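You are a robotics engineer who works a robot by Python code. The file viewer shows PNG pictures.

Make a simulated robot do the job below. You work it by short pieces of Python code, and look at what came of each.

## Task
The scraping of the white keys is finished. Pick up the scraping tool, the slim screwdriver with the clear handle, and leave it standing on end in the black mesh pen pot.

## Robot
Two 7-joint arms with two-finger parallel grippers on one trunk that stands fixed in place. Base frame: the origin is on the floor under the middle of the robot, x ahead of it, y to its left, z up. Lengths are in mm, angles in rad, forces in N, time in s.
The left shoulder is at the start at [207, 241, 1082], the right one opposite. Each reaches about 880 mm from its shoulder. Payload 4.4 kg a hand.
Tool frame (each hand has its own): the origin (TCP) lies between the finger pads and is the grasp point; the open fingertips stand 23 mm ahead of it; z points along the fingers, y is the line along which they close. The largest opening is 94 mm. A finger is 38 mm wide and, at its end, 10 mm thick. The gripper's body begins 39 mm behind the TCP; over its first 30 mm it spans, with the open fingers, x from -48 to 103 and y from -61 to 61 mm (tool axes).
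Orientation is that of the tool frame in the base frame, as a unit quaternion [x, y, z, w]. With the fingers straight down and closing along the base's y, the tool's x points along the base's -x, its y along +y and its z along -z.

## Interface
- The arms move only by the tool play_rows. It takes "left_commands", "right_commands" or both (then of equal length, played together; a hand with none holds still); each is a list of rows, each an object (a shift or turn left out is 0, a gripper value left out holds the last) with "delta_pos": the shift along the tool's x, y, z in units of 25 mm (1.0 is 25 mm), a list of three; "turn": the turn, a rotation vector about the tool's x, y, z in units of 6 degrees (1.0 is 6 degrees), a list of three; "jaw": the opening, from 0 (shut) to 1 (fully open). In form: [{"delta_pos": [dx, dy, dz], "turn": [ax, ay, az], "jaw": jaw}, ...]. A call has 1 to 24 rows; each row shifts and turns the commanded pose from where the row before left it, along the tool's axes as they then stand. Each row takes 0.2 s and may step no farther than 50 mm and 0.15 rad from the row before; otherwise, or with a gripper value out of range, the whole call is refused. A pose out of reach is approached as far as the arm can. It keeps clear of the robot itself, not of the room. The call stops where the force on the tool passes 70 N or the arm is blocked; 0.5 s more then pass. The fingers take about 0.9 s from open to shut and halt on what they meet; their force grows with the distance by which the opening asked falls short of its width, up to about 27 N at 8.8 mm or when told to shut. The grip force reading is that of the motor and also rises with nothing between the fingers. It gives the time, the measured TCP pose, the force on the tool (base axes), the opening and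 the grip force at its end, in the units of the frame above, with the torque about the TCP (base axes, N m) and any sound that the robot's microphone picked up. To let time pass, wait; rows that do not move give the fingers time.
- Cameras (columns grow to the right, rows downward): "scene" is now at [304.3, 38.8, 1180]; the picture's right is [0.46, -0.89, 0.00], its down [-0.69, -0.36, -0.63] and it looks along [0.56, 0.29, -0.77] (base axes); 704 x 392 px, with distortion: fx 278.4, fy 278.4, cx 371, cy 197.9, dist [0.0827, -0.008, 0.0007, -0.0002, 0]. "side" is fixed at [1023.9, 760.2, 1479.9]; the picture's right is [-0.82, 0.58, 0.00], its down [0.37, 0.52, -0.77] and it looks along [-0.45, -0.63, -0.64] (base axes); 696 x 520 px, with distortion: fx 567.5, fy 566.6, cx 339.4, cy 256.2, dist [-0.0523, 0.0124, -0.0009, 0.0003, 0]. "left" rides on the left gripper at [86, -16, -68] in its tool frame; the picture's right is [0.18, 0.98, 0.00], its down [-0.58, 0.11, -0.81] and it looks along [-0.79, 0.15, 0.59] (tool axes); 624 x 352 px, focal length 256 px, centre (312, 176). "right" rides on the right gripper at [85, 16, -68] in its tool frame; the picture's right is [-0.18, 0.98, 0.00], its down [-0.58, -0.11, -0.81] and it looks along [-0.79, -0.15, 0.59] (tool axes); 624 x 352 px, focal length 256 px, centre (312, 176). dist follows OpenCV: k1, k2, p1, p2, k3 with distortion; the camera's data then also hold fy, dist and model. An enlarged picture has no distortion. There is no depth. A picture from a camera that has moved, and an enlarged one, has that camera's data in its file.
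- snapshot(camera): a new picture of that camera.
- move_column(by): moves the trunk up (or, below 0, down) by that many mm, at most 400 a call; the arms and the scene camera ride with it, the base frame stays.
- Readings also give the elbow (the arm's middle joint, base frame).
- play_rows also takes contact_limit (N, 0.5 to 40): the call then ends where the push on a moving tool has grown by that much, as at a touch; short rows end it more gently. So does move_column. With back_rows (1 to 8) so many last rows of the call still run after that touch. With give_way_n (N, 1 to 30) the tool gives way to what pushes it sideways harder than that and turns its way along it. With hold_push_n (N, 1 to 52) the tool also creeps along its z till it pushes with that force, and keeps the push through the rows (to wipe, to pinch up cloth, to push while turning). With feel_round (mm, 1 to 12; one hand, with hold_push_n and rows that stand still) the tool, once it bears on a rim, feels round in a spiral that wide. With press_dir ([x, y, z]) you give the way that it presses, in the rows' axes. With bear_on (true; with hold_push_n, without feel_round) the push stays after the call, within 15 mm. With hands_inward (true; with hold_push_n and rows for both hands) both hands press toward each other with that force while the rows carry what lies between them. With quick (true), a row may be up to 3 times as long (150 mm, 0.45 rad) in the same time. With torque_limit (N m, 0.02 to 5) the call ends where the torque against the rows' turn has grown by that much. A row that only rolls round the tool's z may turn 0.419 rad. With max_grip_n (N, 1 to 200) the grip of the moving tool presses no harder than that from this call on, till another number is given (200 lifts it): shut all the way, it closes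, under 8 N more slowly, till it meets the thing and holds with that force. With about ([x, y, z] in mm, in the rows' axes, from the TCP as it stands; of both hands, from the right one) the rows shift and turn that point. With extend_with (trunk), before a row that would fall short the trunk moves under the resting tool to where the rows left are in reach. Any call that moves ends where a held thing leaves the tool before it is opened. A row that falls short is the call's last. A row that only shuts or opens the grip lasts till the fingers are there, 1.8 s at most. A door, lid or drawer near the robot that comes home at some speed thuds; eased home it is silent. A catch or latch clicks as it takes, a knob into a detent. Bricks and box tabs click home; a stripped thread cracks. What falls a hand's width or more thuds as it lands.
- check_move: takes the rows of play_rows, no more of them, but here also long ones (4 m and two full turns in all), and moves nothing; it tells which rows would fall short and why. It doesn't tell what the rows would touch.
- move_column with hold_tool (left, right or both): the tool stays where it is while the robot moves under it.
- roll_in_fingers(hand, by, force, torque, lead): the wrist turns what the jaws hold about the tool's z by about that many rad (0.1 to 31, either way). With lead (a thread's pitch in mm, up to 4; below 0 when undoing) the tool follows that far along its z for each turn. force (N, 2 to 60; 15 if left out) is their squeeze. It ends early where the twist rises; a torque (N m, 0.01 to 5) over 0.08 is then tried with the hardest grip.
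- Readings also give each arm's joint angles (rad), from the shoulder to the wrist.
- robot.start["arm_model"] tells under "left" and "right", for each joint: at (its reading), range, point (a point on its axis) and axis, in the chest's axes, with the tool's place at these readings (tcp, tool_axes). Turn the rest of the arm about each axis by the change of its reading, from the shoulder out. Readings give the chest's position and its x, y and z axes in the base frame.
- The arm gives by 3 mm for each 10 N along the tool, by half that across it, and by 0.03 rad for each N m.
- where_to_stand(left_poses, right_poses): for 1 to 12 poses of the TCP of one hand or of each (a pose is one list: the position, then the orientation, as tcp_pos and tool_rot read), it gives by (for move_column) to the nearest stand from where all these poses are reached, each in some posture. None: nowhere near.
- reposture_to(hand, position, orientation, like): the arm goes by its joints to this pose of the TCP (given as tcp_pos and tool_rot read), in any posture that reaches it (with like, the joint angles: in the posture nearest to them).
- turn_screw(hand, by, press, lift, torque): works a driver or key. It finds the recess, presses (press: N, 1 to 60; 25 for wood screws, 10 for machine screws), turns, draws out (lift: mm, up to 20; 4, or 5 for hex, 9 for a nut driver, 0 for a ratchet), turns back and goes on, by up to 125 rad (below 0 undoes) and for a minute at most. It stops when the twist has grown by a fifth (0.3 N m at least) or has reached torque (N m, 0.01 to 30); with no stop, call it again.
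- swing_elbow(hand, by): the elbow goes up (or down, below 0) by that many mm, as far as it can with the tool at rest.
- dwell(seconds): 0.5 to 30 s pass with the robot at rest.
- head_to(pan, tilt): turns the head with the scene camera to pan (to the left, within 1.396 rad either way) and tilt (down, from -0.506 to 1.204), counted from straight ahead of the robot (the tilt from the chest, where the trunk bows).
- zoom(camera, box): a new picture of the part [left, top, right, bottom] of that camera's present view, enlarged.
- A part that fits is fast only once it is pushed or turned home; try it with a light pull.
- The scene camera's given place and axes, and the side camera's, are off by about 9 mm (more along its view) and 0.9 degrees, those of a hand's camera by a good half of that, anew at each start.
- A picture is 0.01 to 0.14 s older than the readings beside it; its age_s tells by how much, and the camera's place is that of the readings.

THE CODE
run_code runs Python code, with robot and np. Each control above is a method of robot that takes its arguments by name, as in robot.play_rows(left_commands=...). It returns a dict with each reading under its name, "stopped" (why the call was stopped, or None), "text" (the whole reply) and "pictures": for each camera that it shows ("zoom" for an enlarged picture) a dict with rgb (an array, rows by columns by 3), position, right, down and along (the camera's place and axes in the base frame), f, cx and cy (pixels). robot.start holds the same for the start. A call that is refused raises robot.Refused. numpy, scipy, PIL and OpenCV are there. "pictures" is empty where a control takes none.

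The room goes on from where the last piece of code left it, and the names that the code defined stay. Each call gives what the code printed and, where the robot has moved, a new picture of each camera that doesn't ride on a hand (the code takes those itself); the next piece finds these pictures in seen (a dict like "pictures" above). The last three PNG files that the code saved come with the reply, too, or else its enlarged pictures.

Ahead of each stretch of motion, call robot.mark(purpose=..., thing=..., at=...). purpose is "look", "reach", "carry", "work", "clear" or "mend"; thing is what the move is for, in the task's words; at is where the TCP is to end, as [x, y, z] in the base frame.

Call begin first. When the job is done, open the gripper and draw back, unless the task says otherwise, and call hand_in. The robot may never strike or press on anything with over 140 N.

Request:
begin()

```text
The code runs in /workdir/runs/start0.
clock: 0.0
left_tcp_pos: [473.1, 422.9, 1124.0]
left_tool_rot: [0.0, 1.0, 0.0, 0.0]
left_force: [0.2, 0.0, -0.2]
left_ft_torque: [-0.01, 0.04, 0.01]
left_opening: 93.9
left_grasp_force: 0.1
left_joint angles: [1.197, 2.55, -0.599, 2.204, 2.347, -1.332, 0.284]
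left_elbow: [139.2, 499.2, 1346.3]
right_tcp_pos: [643.0, -82.0, 1095.9]
right_tool_rot: [0.0, 1.0, 0.0, 0.0]
right_force: [0.3, -0.6, -0.4]
right_ft_torque: [-0.03, 0.03, 0.02]
right_opening: 94.1
right_grasp_force: 0.1
right_joint angles: [1.953, 0.913, -0.798, 1.854, 1.703, -2.011, 1.405]
right_elbow: [562.8, -384.1, 1106.9]
trunk travel left (down, up): [-100.0, 288.0]
chest position: [166.0, -0.1, 1091.2]
chest axes: [[0.8521, -0.0002, -0.5234], [0.0002, 1.0, 0.0], [0.5234, -0.0001, 0.8521]]
head pan, tilt: [0.478, 0.885]
at 0 s; pictures: scene, side
```

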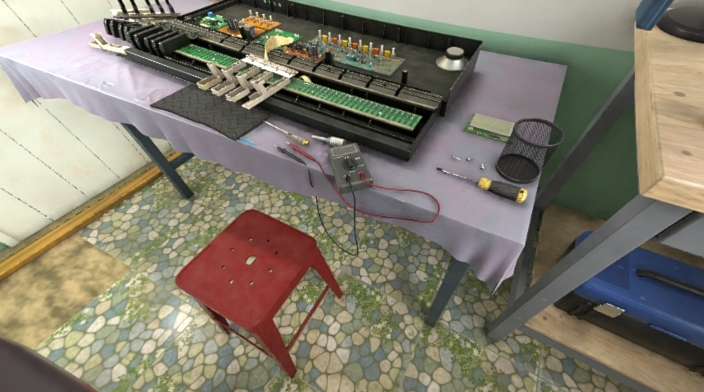

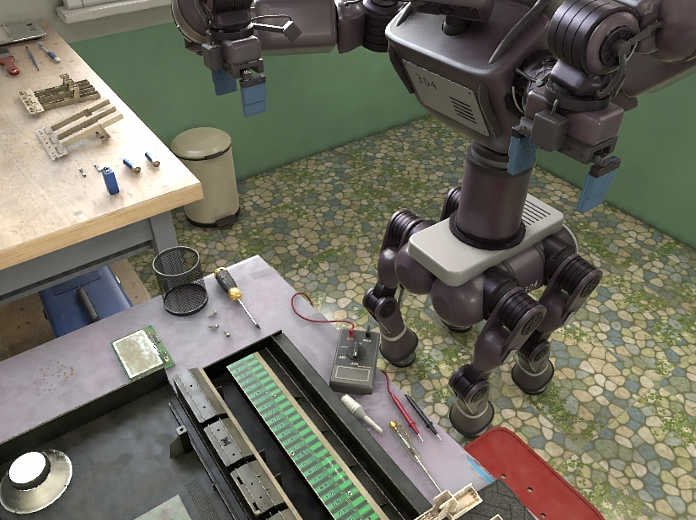

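```python
print(robot.start.keys())
for k,v in robot.start['pictures'].items():
    print(k,{a:b for a,b in v.items() if a!='rgb'})
z1=robot.zoom(camera='scene',box=[230,100,370,180])
z2=robot.zoom(camera='side',box=[330,380,490,500])
z3=robot.zoom(camera='side',box=[130,230,290,350])
print({a:b for a,b in z1['pictures']['zoom'].items() if a!='rgb'}, z1['pictures']['zoom']['rgb'].shape)
print(z1['text'])
```

```text
dict_keys(['stopped', 'text', 'clock', 'left_tcp_pos', 'left_tool_rot', 'left_force', 'left_ft_torque', 'left_opening', 'left_grasp_force', 'left_joint angles', 'left_elbow', 'right_tcp_pos', 'right_tool_rot', 'right_force', 'right_ft_torque', 'right_opening', 'right_grasp_force', 'right_joint angles', 'right_elbow', 'trunk travel left (down, up)', 'chest position', 'chest axes', 'head pan, tilt', 'pictures', 'arm_model'])
scene {'position': array([ 304.3,   38.8, 1180. ]), 'right': array([ 0.4608, -0.8875,  0.    ]), 'down': array([-0.6867, -0.3565, -0.6335]), 'along': array([ 0.5623,  0.2919, -0.7737]), 'f': 278.4, 'cx': 371.0, 'cy': 197.9, 'fy': 278.4, 'dist': array([ 0.0827, -0.008 ,  0.0007, -0.0002,  0.    ]), 'model': 'radial', 'age_s': 0.099}
right {'position': array([ 557.2,  -65.4, 1163.1]), 'right': array([ 0.1841,  0.9829, -0.    ]), 'down': array([ 0.5817, -0.1089,  0.8061]), 'along': array([ 0.7923, -0.1484, -0.5918]), 'f': 256.2, 'cx': 312.0, 'cy': 176.0, 'age_s': 0.11}
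left {'position': array([ 387.2,  408.5, 1191.4]), 'right': array([-1.842e-01,  9.829e-01,  7.000e-04]), 'down': array([0.5815, 0.1084, 0.8063]), 'along': array([ 0.7925,  0.149 , -0.5915]), 'f': 256.2, 'cx': 312.0, 'cy': 176.0, 'age_s': 0.108}
side {'position': array([1023.9,  760.2, 1479.9]), 'right': array([-0.8168,  0.577 ,  0.    ]), 'down': array([ 0.3671,  0.5196, -0.7715]), 'along': array([-0.4451, -0.6301, -0.6362]), 'f': 567.5, 'cx': 339.4, 'cy': 256.2, 'fy': 566.6, 'dist': array([-0.0523,  0.0124, -0.0009,  0.0003,  0.    ]), 'model': 'radial', 'age_s': 0.097}
{'position': array([ 304.3,   38.8, 1180. ]), 'right': array([ 0.4608, -0.8875,  0.    ]), 'down': array([-0.6867, -0.3565, -0.6335]), 'along': array([ 0.5623,  0.2919, -0.7737]), 'f': 1369.1, 'cx': 694.2, 'cy': 476.8, 'age_s': 0.099} (390, 704, 3)
4.92 times; it has an f, cx and cy of its own
at 0 s; pictures: 002_zoom.png, 003_zoom.png, 004_zoom.png
```

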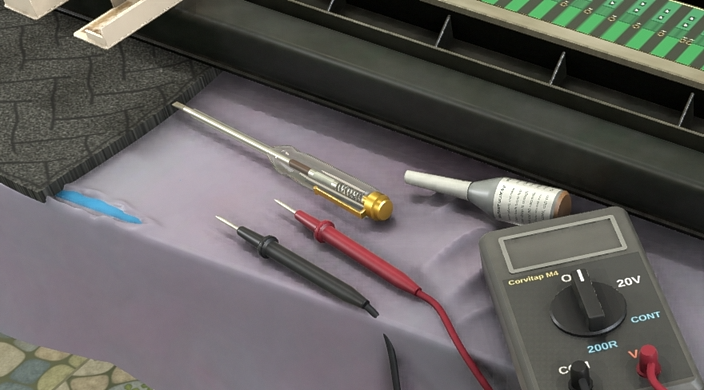

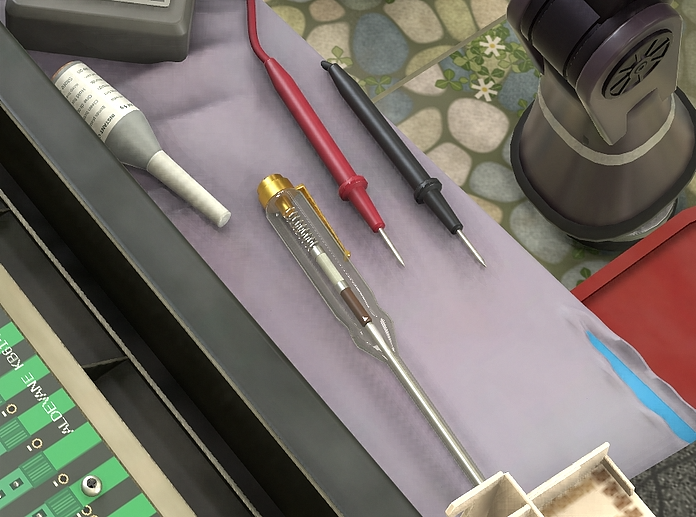

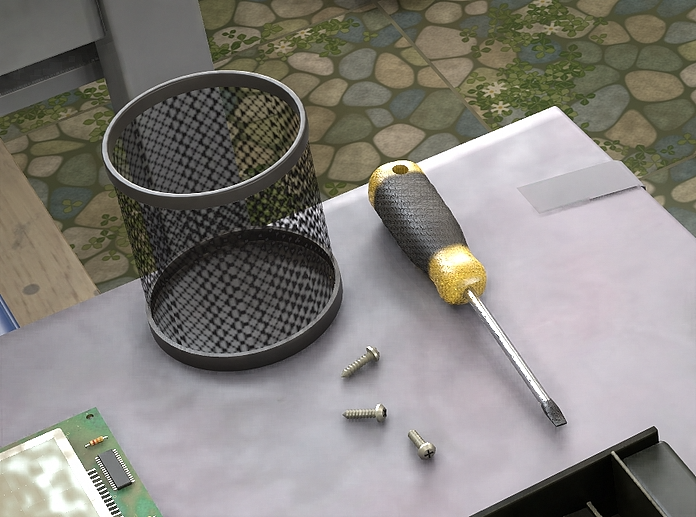

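```python
from PIL import Image
from scipy.spatial.transform import Rotation as R
z4=robot.zoom(camera='scene',box=[450,100,610,210])
Z1,Z2,Z3,Z4=[z['pictures']['zoom'] for z in (z1,z2,z3,z4)]
def ray(c,u,v):
    if 'dist' in c and c.get('dist') is not None:
        import cv2
        K=np.array([[c['f'],0,c['cx']],[0,c.get('fy',c['f']),c['cy']],[0,0,1]])
        x,y=cv2.undistortPoints(np.array([[[u,v]]],float),K,np.array(c['dist'],float))[0,0]
    else:
        x=(u-c['cx'])/c['f'];y=(v-c['cy'])/c['f']
    d=np.array(c['along'])+x*np.array(c['right'])+y*np.array(c['down'])
    return np.array(c['position'],float),d/np.linalg.norm(d)
def tri(*obs):
    A=np.zeros((3,3));b=np.zeros(3);rs=[ray(*o) for o in obs]
    for p,d in rs:
        M=np.eye(3)-np.outer(d,d);A+=M;b+=M@p
    X=np.linalg.solve(A,b)
    return X.round(1),[round(float(np.linalg.norm(np.cross(X-p,d))),1) for p,d in rs]
def onz(c,u,v,z):
    p,d=ray(c,u,v);return (p+d*(z-p[2])/d[2]).round(1)
def proj(c,X):
    q=np.array(X,float)-c['position'];z=q@c['along']
    return np.array([c['cx']+c['f']*(q@c['right'])/z,c['cy']+c['f']*(q@c['down'])/z]).round(1)
print('cap',tri((Z1,380,208),(Z2,273,186)))
print('handle/shaft',tri((Z1,272,154),(Z2,390,358)))
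print('red tip',tri((Z1,276,200),(Z2,403,266)))
print('black tip',tri((Z1,216,217),(Z2,485,267)))
print('glue tip',tri((Z1,406,177),(Z2,224,219)))
print(Z4['rgb'].shape)
```

```text
cap (array([683.4, 407.2, 760.5]), [4.3, 4.3])
handle/shaft (array([693.4, 479.6, 759.6]), [4.4, 4.4])
red tip (array([666.9, 456.4, 758.9]), [4.4, 4.4])
black tip (array([644.3, 473.2, 759.1]), [4.0, 4.0])
glue tip (array([706.3, 408.3, 762.1]), [4.4, 4.4])
(390, 704, 3)
at 0 s; pictures: 005_zoom.png
```

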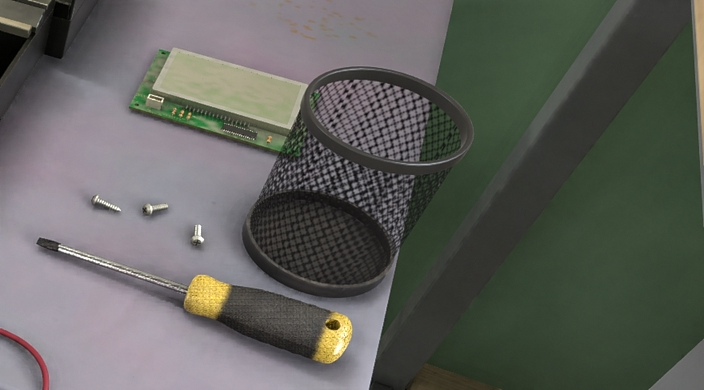

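```python
for h in ('left','right'):
    s=robot.snapshot(camera=h)
    Image.fromarray(s['pictures'][h]['rgb']).resize((1248,704),Image.LANCZOS).save(f'{h}0.png')
    globals()['S_'+h]=s['pictures'][h]
print('big tip',tri((Z4,39,242),(Z3,560,423)))
print('big hole',tri((Z4,333,324),(Z3,401,169)))
print('screw1',tri((Z4,96,201),(Z3,427,450)))
print('screw?',tri((Z4,147,209),(Z3,381,412)),tri((Z4,197,242),(Z3,372,353)))
print('rim c',tri((Z4,388,116),(Z3,205,134)))
print('base c',tri((Z4,320,243),(Z3,245,298)))
print(robot.start['arm_model'])
```

```text
big tip (array([747.2, 115.2, 752.7]), [6.0, 6.0])
big hole (array([736.9, -46.2, 773.4]), [7.1, 7.1])
screw1 (array([798.1,  95.8, 752. ]), [6.5, 6.5])
screw? (array([804.2,  65.9, 752.8]), [6.8, 6.8]) (array([791.5,  31.3, 751.3]), [6.5, 6.5])
rim c (array([821.5, -32.2, 845.4]), [7.4, 7.4])
base c (array([821.9, -33. , 751.9]), [8.1, 8.1])
{'left': {'at': [1.19642, 2.54975, -0.59778, 2.20453, 2.34782, -1.33221, 0.28484], 'range': [[-1.15192, 2.96706], [-0.40143, 2.56563], [-2.56563, 2.56563], [0.03491, 2.51327], [-2.86234, 2.86234], [-2.00713, 2.00713], [-3.00197, 3.00197]], 'point': [[20.0, 170.8, 0.0], [40.3, 240.7, 13.2], [-25.3, 316.6, 63.7], [-156.0, 498.6, 203.2], [-56.0, 488.7, 259.3], [159.7, 424.5, 326.8], [188.6, 424.5, 279.9]], 'axis': [[0.0, -0.9553, -0.2955], [0.3657, -0.2751, 0.8892], [0.5844, -0.6757, -0.4493], [0.3929, 0.7202, -0.5718], [-0.9182, 0.2731, -0.287], [-0.2395, -0.9597, -0.1471], [-0.5237, 0.0001, 0.8519]], 'slides': [False, False, False, False, False, False, False], 'tcp': [244.6, 424.5, 188.7], 'tool_axes': [[-0.8519, 0.0, -0.5237], [0.0, 1.0, -0.0001], [0.5237, -0.0001, -0.8519]]}, 'right': {'at': [1.9532, 0.91368, -0.79762, 1.85441, 1.70414, -2.0101, 1.40551], 'range': [[-1.15192, 2.96706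], [-0.40143, 2.56563], [-2.56563, 2.56563], [0.03491, 2.51327], [-2.86234, 2.86234], [-2.00713, 2.00713], [-3.00197, 3.00197]], 'point': [[20.0, -170.8, 0.0], [40.3, -235.9, 28.7], [125.5, -287.6, 80.5], [328.1, -382.9, 220.3], [341.7, -291.1, 288.3], [319.3, -81.3, 391.7], [348.1, -81.3, 344.8]], 'axis': [[0.0, -0.9553, 0.2955], [0.3731, -0.2742, -0.8864], [0.7585, -0.46, 0.4616], [-0.6401, -0.3936, 0.6597], [-0.0953, 0.8928, 0.4402], [0.8407, -0.1646, 0.5159], [0.523, -0.0002, -0.8523]], 'slides': [False, False, False, False, False, False, False], 'tcp': [404.1, -81.3, 253.6], 'tool_axes': [[-0.8523, 0.0001, -0.523], [0.0002, 1.0, -0.0001], [0.523, -0.0002, -0.8523]]}}
at 0 s; pictures: left0.png, right0.png
```

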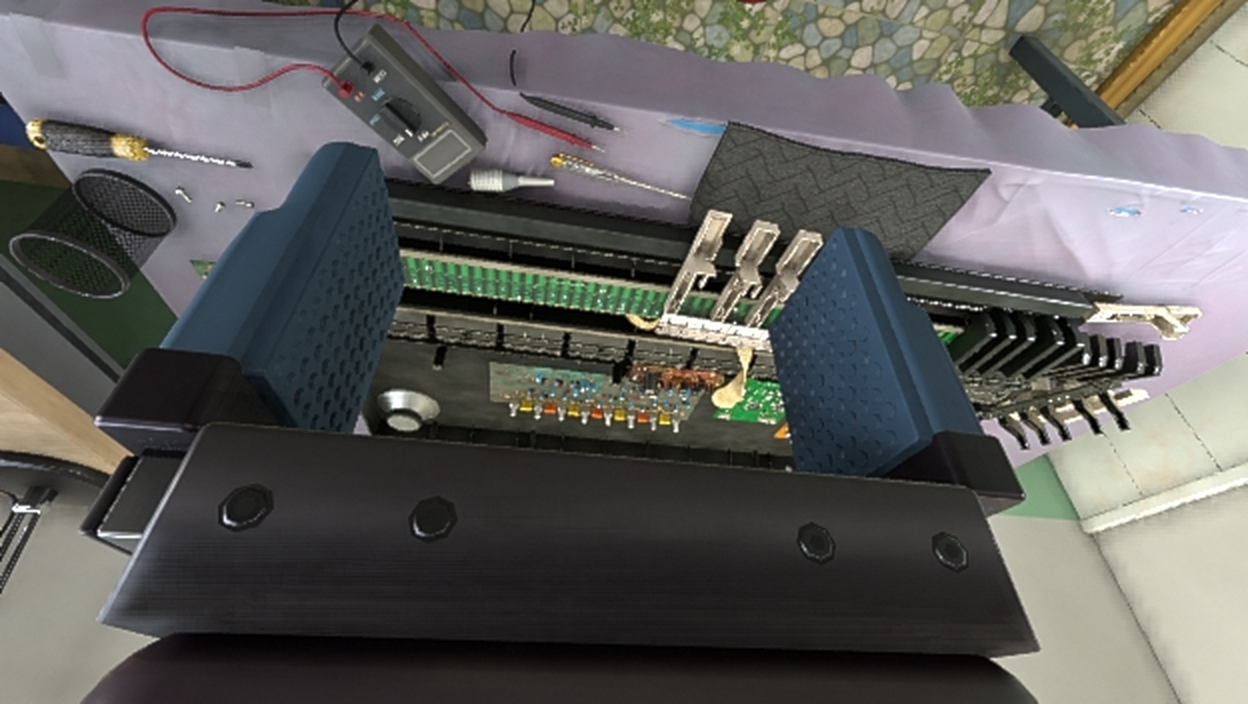

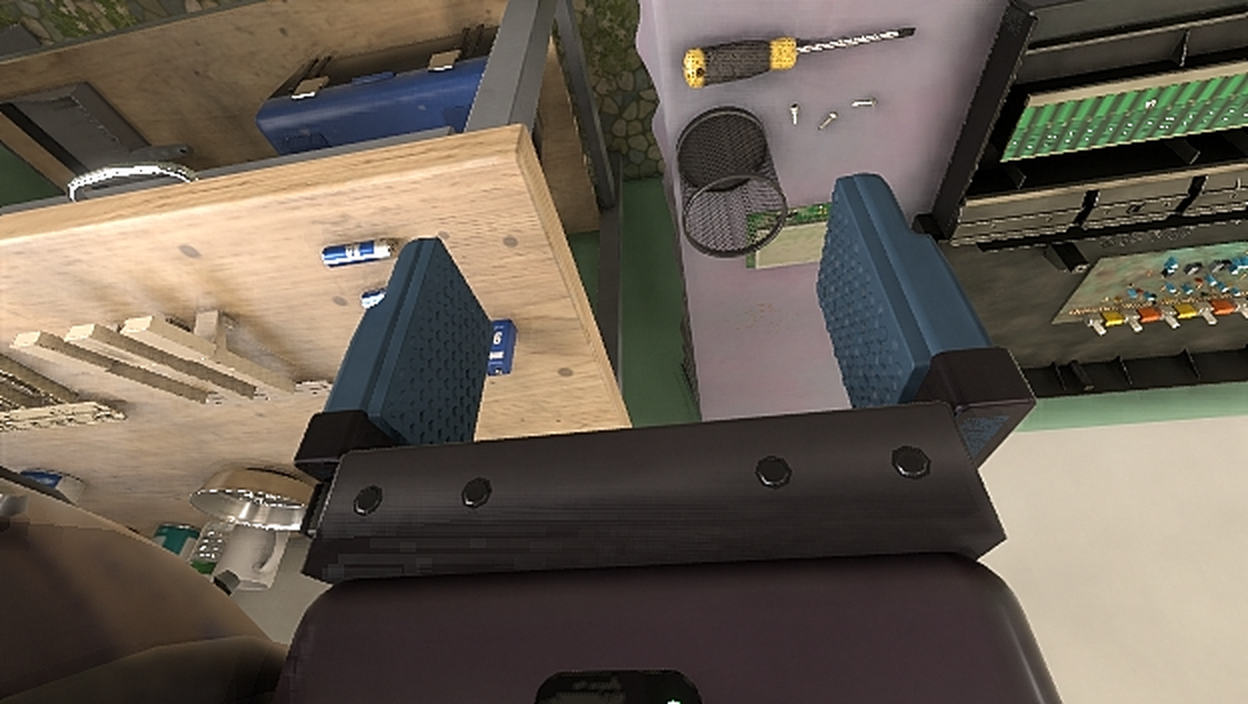

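```python
z5=robot.zoom(camera='left',box=[235,35,375,115]);Z5=z5['pictures']['zoom']
z6=robot.zoom(camera='left',box=[0,45,170,155]);Z6=z6['pictures']['zoom']
z7=robot.zoom(camera='right',box=[300,5,500,135]);Z7=z7['pictures']['zoom']
print(Z5['rgb'].shape,Z6['rgb'].shape,Z7['rgb'].shape)
```

```text
(352, 624, 3) (352, 624, 3) (352, 624, 3)
at 0 s; pictures: 008_zoom.png, 009_zoom.png, 010_zoom.png
```

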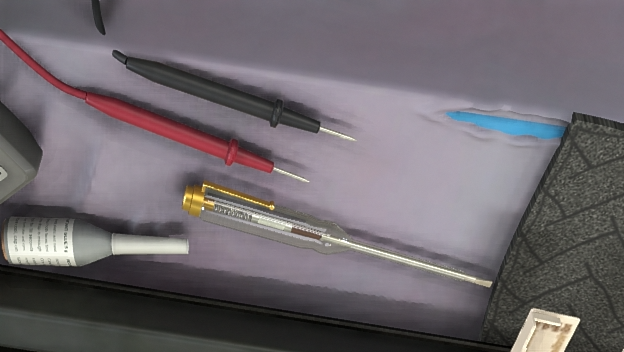

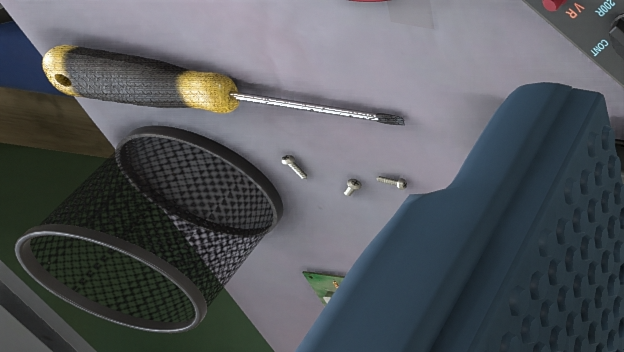

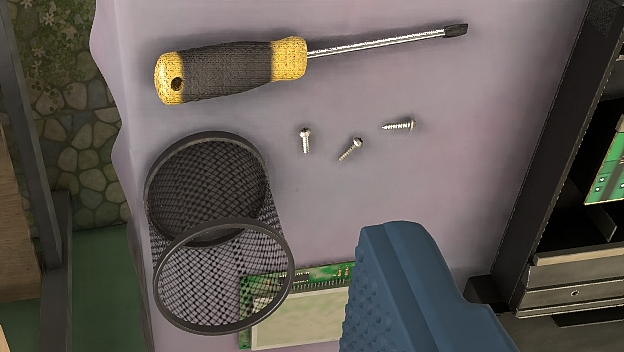

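```python
from scipy.optimize import least_squares
cams={'Z1':('scene',Z1),'Z4':('scene',Z4),'Z2':('side',Z2),'Z3':('side',Z3),'Z5':('left',Z5),'Z6':('left',Z6),'Z7':('right',Z7)}
obs={
'red':dict(Z1=(276,200),Z2=(403,266),Z5=(309,181)),
'black':dict(Z1=(216,217),Z2=(485,267),Z5=(356,140)),
'glue':dict(Z1=(406,177),Z2=(224,219),Z5=(188,245)),
'cap':dict(Z1=(383,209),Z2=(271,183),Z5=(186,199)),
'neck':dict(Z1=(270,153),Z2=(391,359),Z5=(347,244)),
'tip':dict(Z1=(174,104),Z5=(492,285)),
'blackrear':dict(Z1=(376,315),Z2=(324,64),Z5=(114,53)),
'blue':dict(Z1=(141,221),Z2=(588,333),Z5=(447,115)),
'bigtip':dict(Z4=(38,241),Z3=(561,424),Z6=(404,121),Z7=(467,29)),
'bighole':dict(Z4=(333,324),Z3=(401,169),Z6=(62,79),Z7=(177,84)),
's1':dict(Z4=(96,201),Z3=(427,451),Z6=(402,183),Z7=(412,124)),
's2':dict(Z4=(147,209),Z3=(382,412),Z6=(354,185),Z7=(358,142)),
's3':dict(Z4=(197,242),Z3=(373,353),Z6=(287,160),Z7=(305,132)),
'bigneck':dict(Z4=(187,290),Z3=(469,292),Z6=(234,96),Z7=(307,53)),
'pcb':dict(Z3=(95,407),Z6=(304,272),Z7=(240,275)),
}
cn=['scene','side','left','right'];sig={'scene':(5.5,.009),'side':(5.5,.009),'left':(3,.005),'right':(3,.005)}
def adj(c,d):
    # d: shift and rotation in camera axes
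    B=np.array([c['right'],c['down'],c['along']]).T
    B2=B@R.from_rotvec(d[3:]).as_matrix()
    o=dict(c);o['position']=np.array(c['position'])+B@d[:3];o['right'],o['down'],o['along']=B2.T
    return o
def pj(c,X):
    q=np.array(X,float)-c['position'];z=q@c['along']
    return np.array([c['cx']+c['f']*(q@c['right'])/z,c['cy']+c['f']*(q@c['down'])/z]).T
names=list(obs)
X0=np.array([tri(*[(cams[k][1],*uv) for k,uv in obs[n].items()])[0] for n in names])
def res(p):
    D={n:p[6*i:6*i+6] for i,n in enumerate(cn)};X=p[24:].reshape(-1,3);r=[]
    for n in cn: r+=list(D[n][:3]/sig[n][0])+list(D[n][3:]/sig[n][1])
    C={k:adj(c,D[n]) for k,(n,c) in cams.items()}
    for n,x in zip(names,X):
        for k,uv in obs[n].items(): r+=list((pj(C[k],x)-uv)/1.5)
    return np.array(r)
sol=least_squares(res,np.r_[np.zeros(24),X0.ravel()],x_scale='jac')
D={n:sol.x[6*i:6*i+6] for i,n in enumerate(cn)};P=dict(zip(names,sol.x[24:].reshape(-1,3)))
cov=np.linalg.inv(sol.jac.T@sol.jac);sd=np.sqrt(np.diag(cov))[24:].reshape(-1,3)
for n in cn:print(n,D[n][:3].round(1),np.degrees(D[n][3:]).round(2))
for n,s in zip(names,sd):print(n,P[n].round(1),s.round(1))
print('rms',np.sqrt(np.mean(sol.fun[24:]**2))*1.5)
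C={k:adj(c,D[n]) for k,(n,c) in cams.items()}
rim={'Z4':[(302,99),(320,76),(360,67),(410,76),(450,99),(473,132),(455,160),(415,167),(360,153),(320,126)],
'Z3':[(103,150),(125,110),(170,82),(225,71),(280,84),(307,120),(290,158),(245,186),(185,197),(125,186)],
'Z6':[(16,245),(40,229),(90,238),(150,266),(190,297),(198,322),(170,333),(110,321),(50,291),(22,263)],
'Z7':[(153,280),(175,240),(230,217),(275,232),(294,270),(270,315),(215,335),(170,318)]}
def circ(p,n=720):
    t=np.linspace(0,2*np.pi,n);return np.c_[p[0]+p[3]*np.cos(t),p[1]+p[3]*np.sin(t),np.full(n,p[2])]
def rr(p):
    r=[]
    for k,pts in rim.items():
        uv=pj(C[k],circ(p,4000))
        r+=[np.linalg.norm(uv-q,axis=1).min() for q in pts]
    return r
s2=least_squares(rr,[821,-32,845,42],diff_step=1e-4);print('rim',s2.x.round(1),np.round(s2.fun,1))
print('base',tri((C['Z4'],320,243),(C['Z3'],245,298),(C['Z7'],205,186),(C['Z6'],200,182)))
print('len',np.linalg.norm(P['tip']-P['cap']),np.linalg.norm(P['neck']-P['cap']))
```

```text
scene [ 1.   2.3 10.6] [-0.   -0.22 -0.06]
side [-4.8  1.6  2.1] [ 0.09 -0.27 -0.04]
left [2.4 2.6 4. ] [-0.17  0.41 -0.04]
right [-3.8 -0.5 -7.3] [ 0.1   0.08 -0.2 ]
red [668.2 451.9 754.7] [2.8 2.7 3.8]
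black [645.7 468.3 754.9] [2.7 2.8 3.8]
glue [707.8 404.  757.7] [2.8 2.6 3.8]
cap [685.1 401.4 756.5] [2.8 2.6 3.8]
neck [694.8 475.3 755.5] [2.8 2.8 3.8]
tip [705.  545.4 754.4] [3.4 3.3 4.4]
blackrear [632.  368.5 747.6] [2.6 2.5 3.8]
blue [631.5 503.9 748.9] [2.8 2.9 3.9]
bigtip [751.3 114.1 749. ] [2.9 2.6 4.1]
bighole [741.7 -46.8 769.6] [3.  3.  4.3]
s1 [802.3  94.9 748. ] [3.1 2.7 4.1]
s2 [808.1  64.7 748.7] [3.2 2.7 4.2]
s3 [795.8  30.8 747.9] [3.1 2.8 4.3]
bigneck [747.3  26.9 753.7] [3.  2.8 4.2]
pcb [903.2  -7.3 746.5] [3.6 3.1 4.4]
rms 0.7207610376387793
rim [826.  -31.7 841.8  40.9] [1.5 0.3 1.3 1.5 0.5 2.2 1.4 0.2 2.7 4.  0.6 2.5 1.7 1.3 3.  1.  0.4 0.
 0.7 2.4 0.3 2.2 0.8 3.8 3.6 1.2 1.2 1.  0.9 0.6 1.1 3.1 6.1 2.5 0.6 0.6
 0.6 4.8]
base (array([825.2, -32.5, 748. ]), [2.3, 1.6, 3.4, 0.8])
len 145.42709826980308 74.56663705200401
at 0 s; pictures: none, as the robot has not moved
```

```python
import cv2
u=P['tip']-P['cap'];u[2]=0;u/=np.linalg.norm(u);tv=np.array([u[1],-u[0],0])
def st(X): q=np.array(X)-P['cap'];return np.round([q@u,q@tv,X[2]],1)
for n,o in dict(collar=((324,232),(352,189),(231,153)),redbody=((299,216),(377,225),(273,167)),redrear=((417,292),(270,62),(86,96)),clipball=((316,187),(348,254),(272,206)),clipbase=((362,213),(301,187),(205,187)),gluesh=((470,193),(152,163),(112,243))).items():
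    X,e=tri((C['Z1'],*o[0]),(C['Z2'],*o[1]),(C['Z5'],*o[2]));print(n,X,st(X),e)
def ortho(c,z,s0=-60,s1=170,t0=-70,t1=70,k=4):
    S,T=np.meshgrid(np.arange(s0,s1,1/k),np.arange(t0,t1,1/k))
    X=P['cap'][None,None]+S[...,None]*u+T[...,None]*tv;X[...,2]=z
    uv=pj(c,X.reshape(-1,3)).reshape(*S.shape,2).astype(np.float32)
    im=cv2.remap(c['rgb'],uv[...,0],uv[...,1],cv2.INTER_CUBIC)
    for s in range(s0,s1,10):
        for t in range(t0,t1,10): cv2.circle(im,(int((s-s0)*k),int((t-t0)*k)),2 if (s%50 or t%50) else 4,(0,255,0),-1)
    return im
Image.fromarray(np.vstack([ortho(C['Z2'],755),ortho(C['Z5'],755)])).save('ortho.png')
za=robot.zoom(camera='side',box=[490,110,650,230]);Image.fromarray(za['pictures']['zoom']['rgb']).save('fl.png')
zb=robot.zoom(camera='side',box=[165,0,325,120]);Image.fromarray(zb['pictures']['zoom']['rgb']).save('fr.png')
```

```text
collar [661.8 418.3 753.5] [ 13.5 -25.4 753.5] [0.3, 0.2, 0.2]
redbody [664.7 435.4 754.4] [ 30.9 -24.8 754.4] [0.4, 0.8, 1.0]
redrear [649.8 358.3 751.3] [-47.6 -29.  751.3] [0.4, 0.3, 0.3]
clipball [681.9 438.4 757.1] [ 36.2  -8.2 757.1] [0.7, 0.3, 0.4]
clipbase [677.9 408.7 756.5] [  6.2  -8.1 756.5] [0.4, 0.3, 0.4]
gluesh [713.7 371.1 756.5] [-26.1  32.5 756.5] [0.9, 0.6, 0.4]
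at 0 s; pictures: ortho.png, fl.png, fr.png
```

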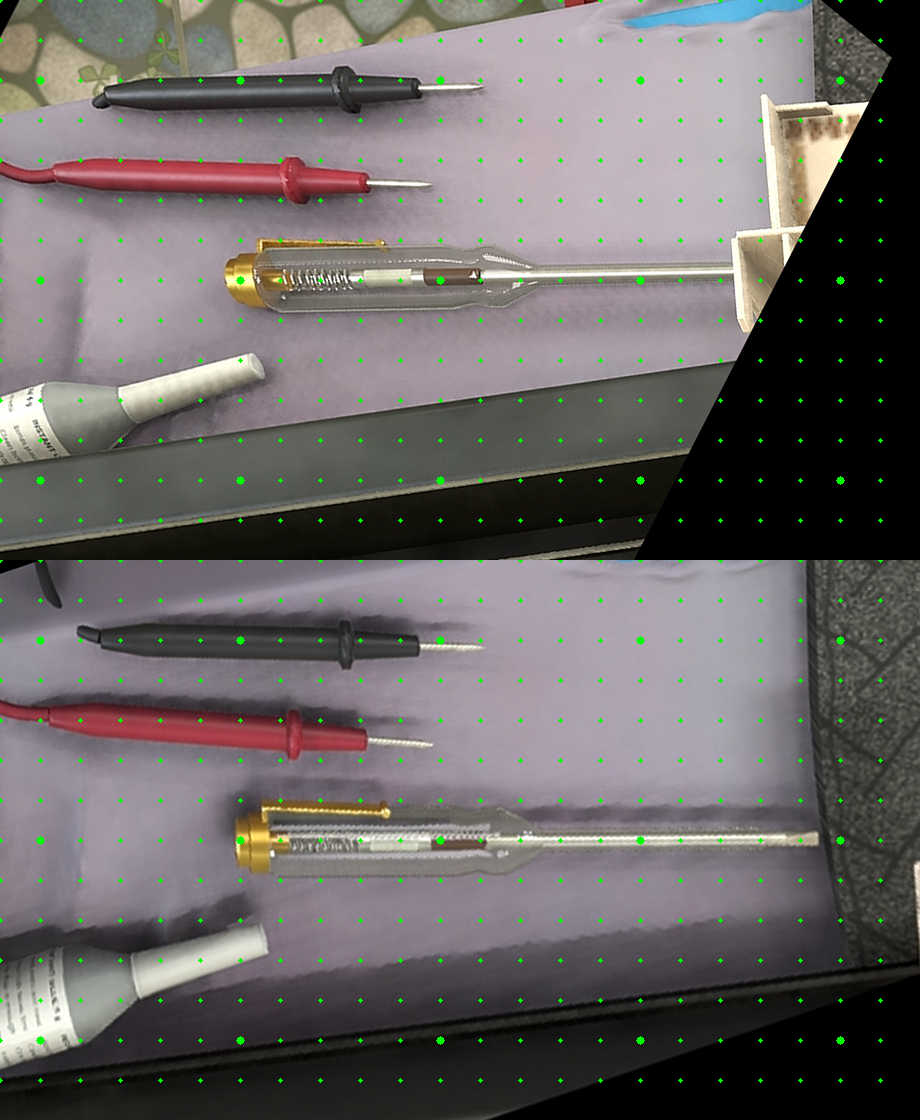

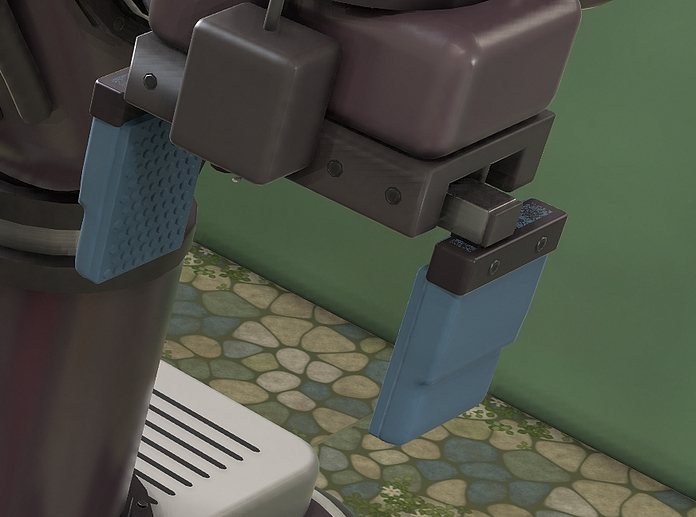

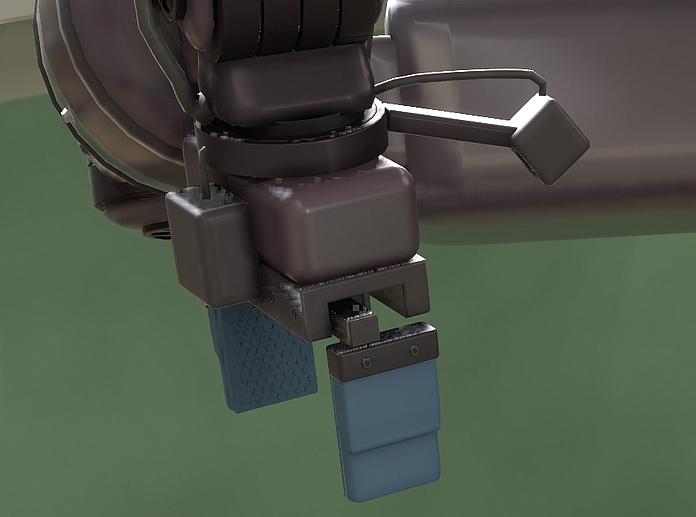

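```python
def plane(c,a,b):
    p,d1=ray(c,*a);_,d2=ray(c,*b);n=np.cross(d1,d2);return p,n/np.linalg.norm(n)
def hit(c,uv,pl):
    p,d=ray(c,*uv);return p+d*((pl[0]-p)@pl[1])/(d@pl[1])
pl=plane(C['Z1'],(235,0),(704,140))
print('lip inner',[st(hit(C['Z2'],q,pl)) for q in [(0,178),(277,517)]])
zi=hit(C['Z2'],(0,178),pl)[2]
print('lip outer',[st(onz(C['Z2'],*q,zi)) for q in [(0,27),(200,260),(420,517)]])
print('meter corner',st(tri((C['Z1'],617,210),(C['Z2'],15,25))[0]),st(tri((C['Z1'],483,236),(C['Z2'],182,35))[0]))
# finger and body outline check in the side camera (right hand, tool frame points)
def tool2base(pos,quat,pts): return np.array(pos)+R.from_quat(quat).apply(pts)
for h,z in (('left',za),('right',zb)):
    c=adj(z['pictures']['zoom'],D['side']);im=c['rgb'].copy()
    pos=robot.start[h+'_tcp_pos'];q=robot.start[h+'_tool_rot']
    for sy in(1,-1):
        for y in (47,57):
            pts=tool2base(pos,q,[[19,sy*y,23],[-19,sy*y,23],[-19,sy*y,-25],[19,sy*y,-25]])
            cv2.polylines(im,[pj(c,pts).astype(np.int32)],True,(255,255,0),1)
    pts=tool2base(pos,q,[[-48,-16,-39],[-48,16,-39],[-48,16,-80],[-48,-16,-80]]);cv2.polylines(im,[pj(c,pts).astype(np.int32)],True,(255,0,0),1)
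    pts=tool2base(pos,q,[[-22,-50,-39],[-22,50,-39],[22,50,-39],[22,-50,-39]]);cv2.polylines(im,[pj(c,pts).astype(np.int32)],True,(0,255,0),1)
    Image.fromarray(im).save(h+'_ov.png')
def graspR(a):
    a=np.radians(a);Zb=np.array([0,0,1.]);z=-np.cos(a)*Zb+np.sin(a)*u;x=np.cos(a)*u+np.sin(a)*Zb
    return R.from_matrix(np.c_[x,np.cross(z,x),z])
def rows_to(p0,R0,poses,jaws=None):
    rows=[];p=np.array(p0,float);Rr=R0
    for i,(p1,R1) in enumerate(poses):
        r={'delta_pos':(Rr.inv().apply(np.array(p1)-p)/25).tolist(),'turn':((Rr.inv()*R1).as_rotvec()/np.radians(6)).tolist()}
        if jaws is not None and jaws[i] is not None:r['jaw']=float(jaws[i])
        rows.append(r);p=np.array(p1,float);Rr=R1
    return rows
p0=np.array(robot.start['left_tcp_pos']);R0=R.from_quat(robot.start['left_tool_rot'])
Rg=graspR(40);corner=np.array([-19,0,23.])
pg=P['cap']+47*u+1.5*tv;pg[2]=749.5;pg=pg-Rg.apply(corner);print(pg,Rg.as_quat())
def potR(phi,tilt):
    return R.from_euler('z',phi,degrees=True)*R.from_euler('y',-tilt,degrees=True)*R0
Rp=potR(-50,36);print(Rp.as_matrix().round(2))
pp=np.array([826,-32,860.])
print(robot.check_move(left_commands=rows_to(p0,R0,[(pg+[0,0,80],Rg),(pg,Rg),(pg+[0,0,100],Rg),(pp+[0,0,130],Rp),(pp,Rp)]))['text'])
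```

```text
lip inner [array([-31.1,  90.2, 779.5]), array([112.8,  67.8, 778. ])]
lip outer [array([-87.7,  62.3, 779.5]), array([ 27.3,  45.4, 779.5]), array([133.2,  29.9, 779.5])]
meter corner [-96.3  53.  765.7] [-61.6   1.7 769.2]
[692.96948549 447.53650834 779.33198678] [ 0.70863691  0.61713527  0.25792274 -0.22461887]
[[-0.52  0.77  0.38]
 [ 0.62  0.64 -0.45]
 [-0.59  0.   -0.81]]
every row is in reach
at 0 s; pictures: scene, side, left_ov.png, right_ov.png
```

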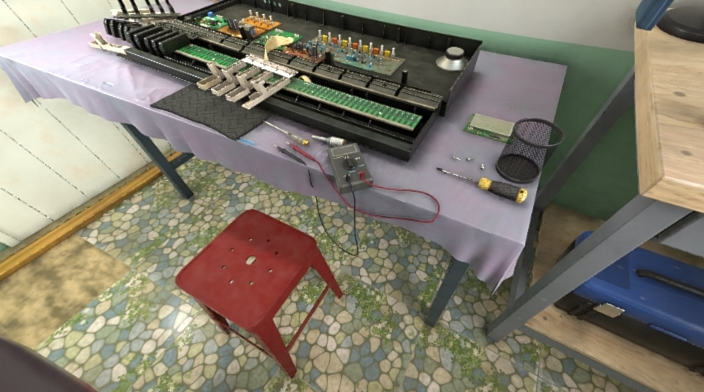

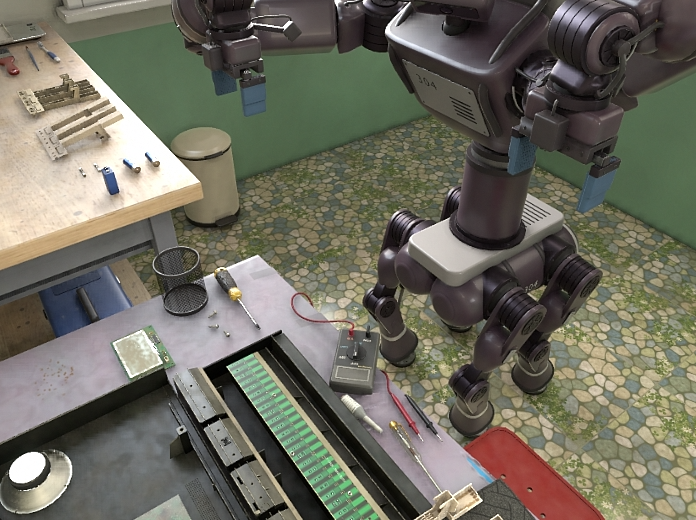

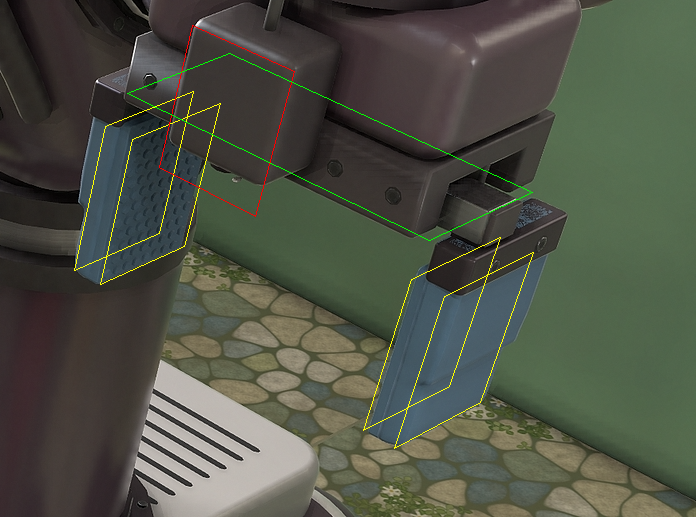

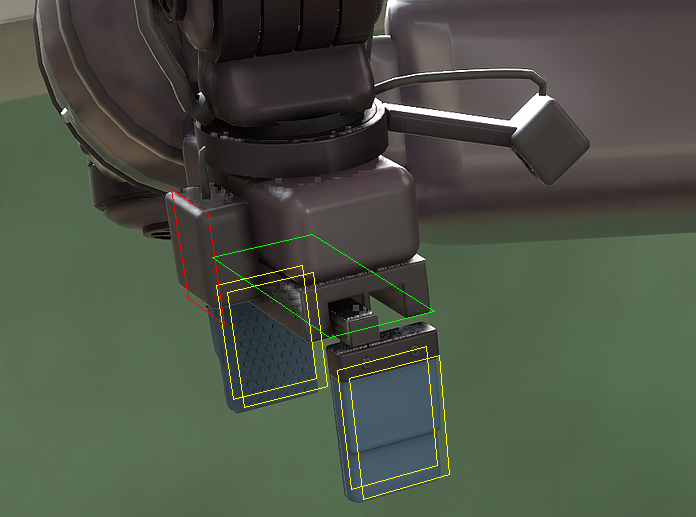

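```python
from scipy.spatial.transform import Slerp
def ease(n):
    t=np.arange(1,n+1)/n
    return 0.35*t+0.65*(3*t**2-2*t**3)
def line(pa,Ra,pb,Rb,n):
    sl=Slerp([0,1],R.concatenate([Ra,Rb]));return [(pa+(pb-pa)*s,sl(min(s,1))) for s in ease(n)]
pre=pg+[0,0,55]
e=ease(20);sl=Slerp([0,1],R.concatenate([R0,Rg]))
ctrl=pre+[0,0,120]
poses=[((1-s)**2*p0+2*s*(1-s)*ctrl+s*s*pre,sl(min(s,1))) for s in e]
jaws=[1+(24/94-1)*min(1,s*1.2) for s in e]
rows=rows_to(p0,R0,poses,jaws)
print(max(np.linalg.norm(r['delta_pos'])*25 for r in rows),max(np.linalg.norm(r['turn'])*np.radians(6) for r in rows))
ck=robot.check_move(left_commands=rows);print(ck['text'])
if 'every row is in reach' in ck['text']:
    robot.mark(purpose='reach',thing='slim screwdriver with the clear handle',at=pg.round(1).tolist())
    r=robot.play_rows(left_commands=rows);print(r['text'])
    cmd_p,cmd_R=pre.copy(),Rg
    s=robot.snapshot(camera='left');L1=s['pictures']['left']
    Image.fromarray(L1['rgb']).resize((1248,704),Image.LANCZOS).save('l1.png')
```

```text
26.945269011781264 0.11971084014004821
every row is in reach
clock: 5.0
left_tcp_pos: [693.4, 448.9, 833.5]
left_tool_rot: [0.708, 0.617, 0.26, -0.225]
left_force: [-0.2, 0.6, 0.5]
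left_ft_torque: [-0.01, 0.0, 0.02]
left_opening: 24.1
left_grasp_force: 0.0
left_joint angles: [1.372, 1.398, -1.035, 1.806, 0.859, -1.754, -0.935]
left_elbow: [414.2, 552.8, 1043.4]
right_tcp_pos: [642.3, -80.6, 1096.8]
right_tool_rot: [0.0, 1.0, 0.0, 0.0]
right_force: [0.1, -0.1, -0.1]
right_ft_torque: [-0.02, 0.03, -0.01]
right_opening: 94.1
right_grasp_force: 0.1
right_joint angles: [1.957, 0.915, -0.794, 1.855, 1.707, -2.012, 1.408]
right_elbow: [561.8, -382.0, 1104.7]
left joints allow a turn about the tool's z of: [2.094, -4.189]
trunk travel left (down, up): [-100.0, 288.0]
chest position: [167.9, 0.7, 1091.5]
chest axes: [[0.8508, 0.0, -0.5255], [0.0, 1.0, 0.0], [0.5255, 0.0, 0.8508]]
head pan, tilt: [0.478, 0.885]
at 5 s; pictures: scene, side, l1.png
```

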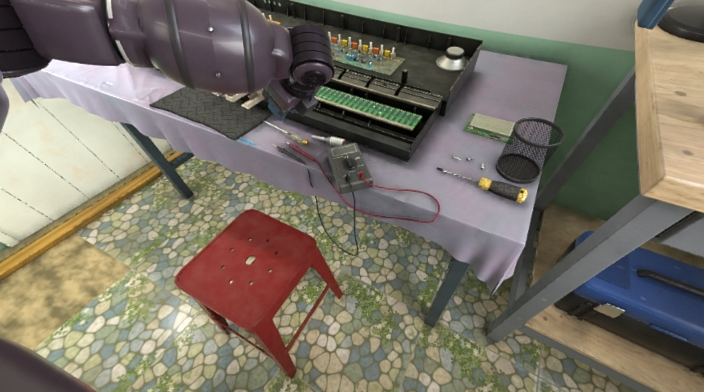

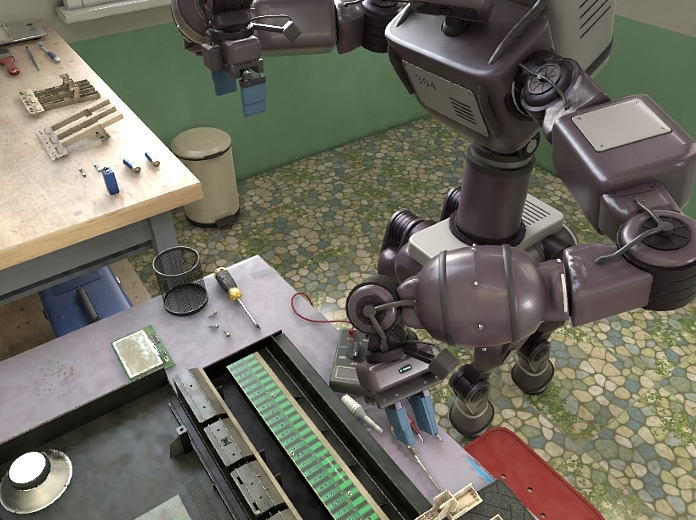

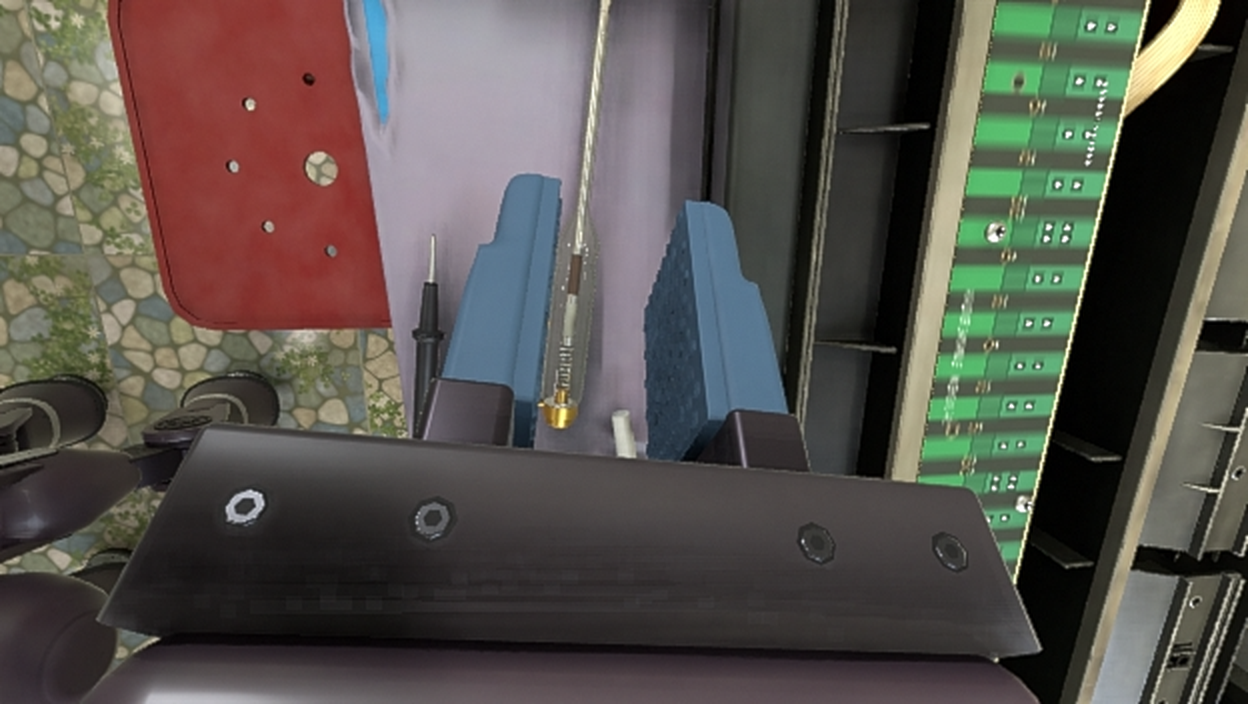

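```python
z8=robot.zoom(camera='left',box=[160,60,460,230]);Z8=z8['pictures']['zoom']
z9=robot.zoom(camera='side',box=[330,380,490,500]);Z9=z9['pictures']['zoom']
z10=robot.zoom(camera='scene',box=[230,85,370,165]);Z10=z10['pictures']['zoom']
pos=r['left_tcp_pos'];q=r['left_tool_rot']
def overlay(c,pos,q,w,k=2):
    im=cv2.resize(c['rgb'],None,fx=k,fy=k,interpolation=cv2.INTER_CUBIC)
    for sy in(1,-1):
        for y in (w/2,w/2+10):
            pts=tool2base(pos,q,[[19,sy*y,23],[-19,sy*y,23],[-19,sy*y,-25],[19,sy*y,-25]])
            cv2.polylines(im,[((pj(c,pts)+.5)*k).astype(np.int32)],True,(255,255,0),1)
    for n in ('cap','neck','black','glue','blue','red'):
        cv2.circle(im,tuple(((pj(c,P[n])+.5)*k).astype(int).tolist()),4,(255,0,0),1)
    return im
Image.fromarray(overlay(adj(Z8,D['left']),pos,q,24.1)).save('o1.png')
Image.fromarray(overlay(adj(Z9,D['side']),pos,q,24.1)).save('o2.png')
Image.fromarray(overlay(adj(Z10,D['scene']),pos,q,24.1)).save('o3.png')
print(Z8['position'],Z10['position'])
```

```text
[680.8 471.9 940.5] [ 304.7   38.9 1179.1]
at 5 s; pictures: o1.png, o2.png, o3.png
```

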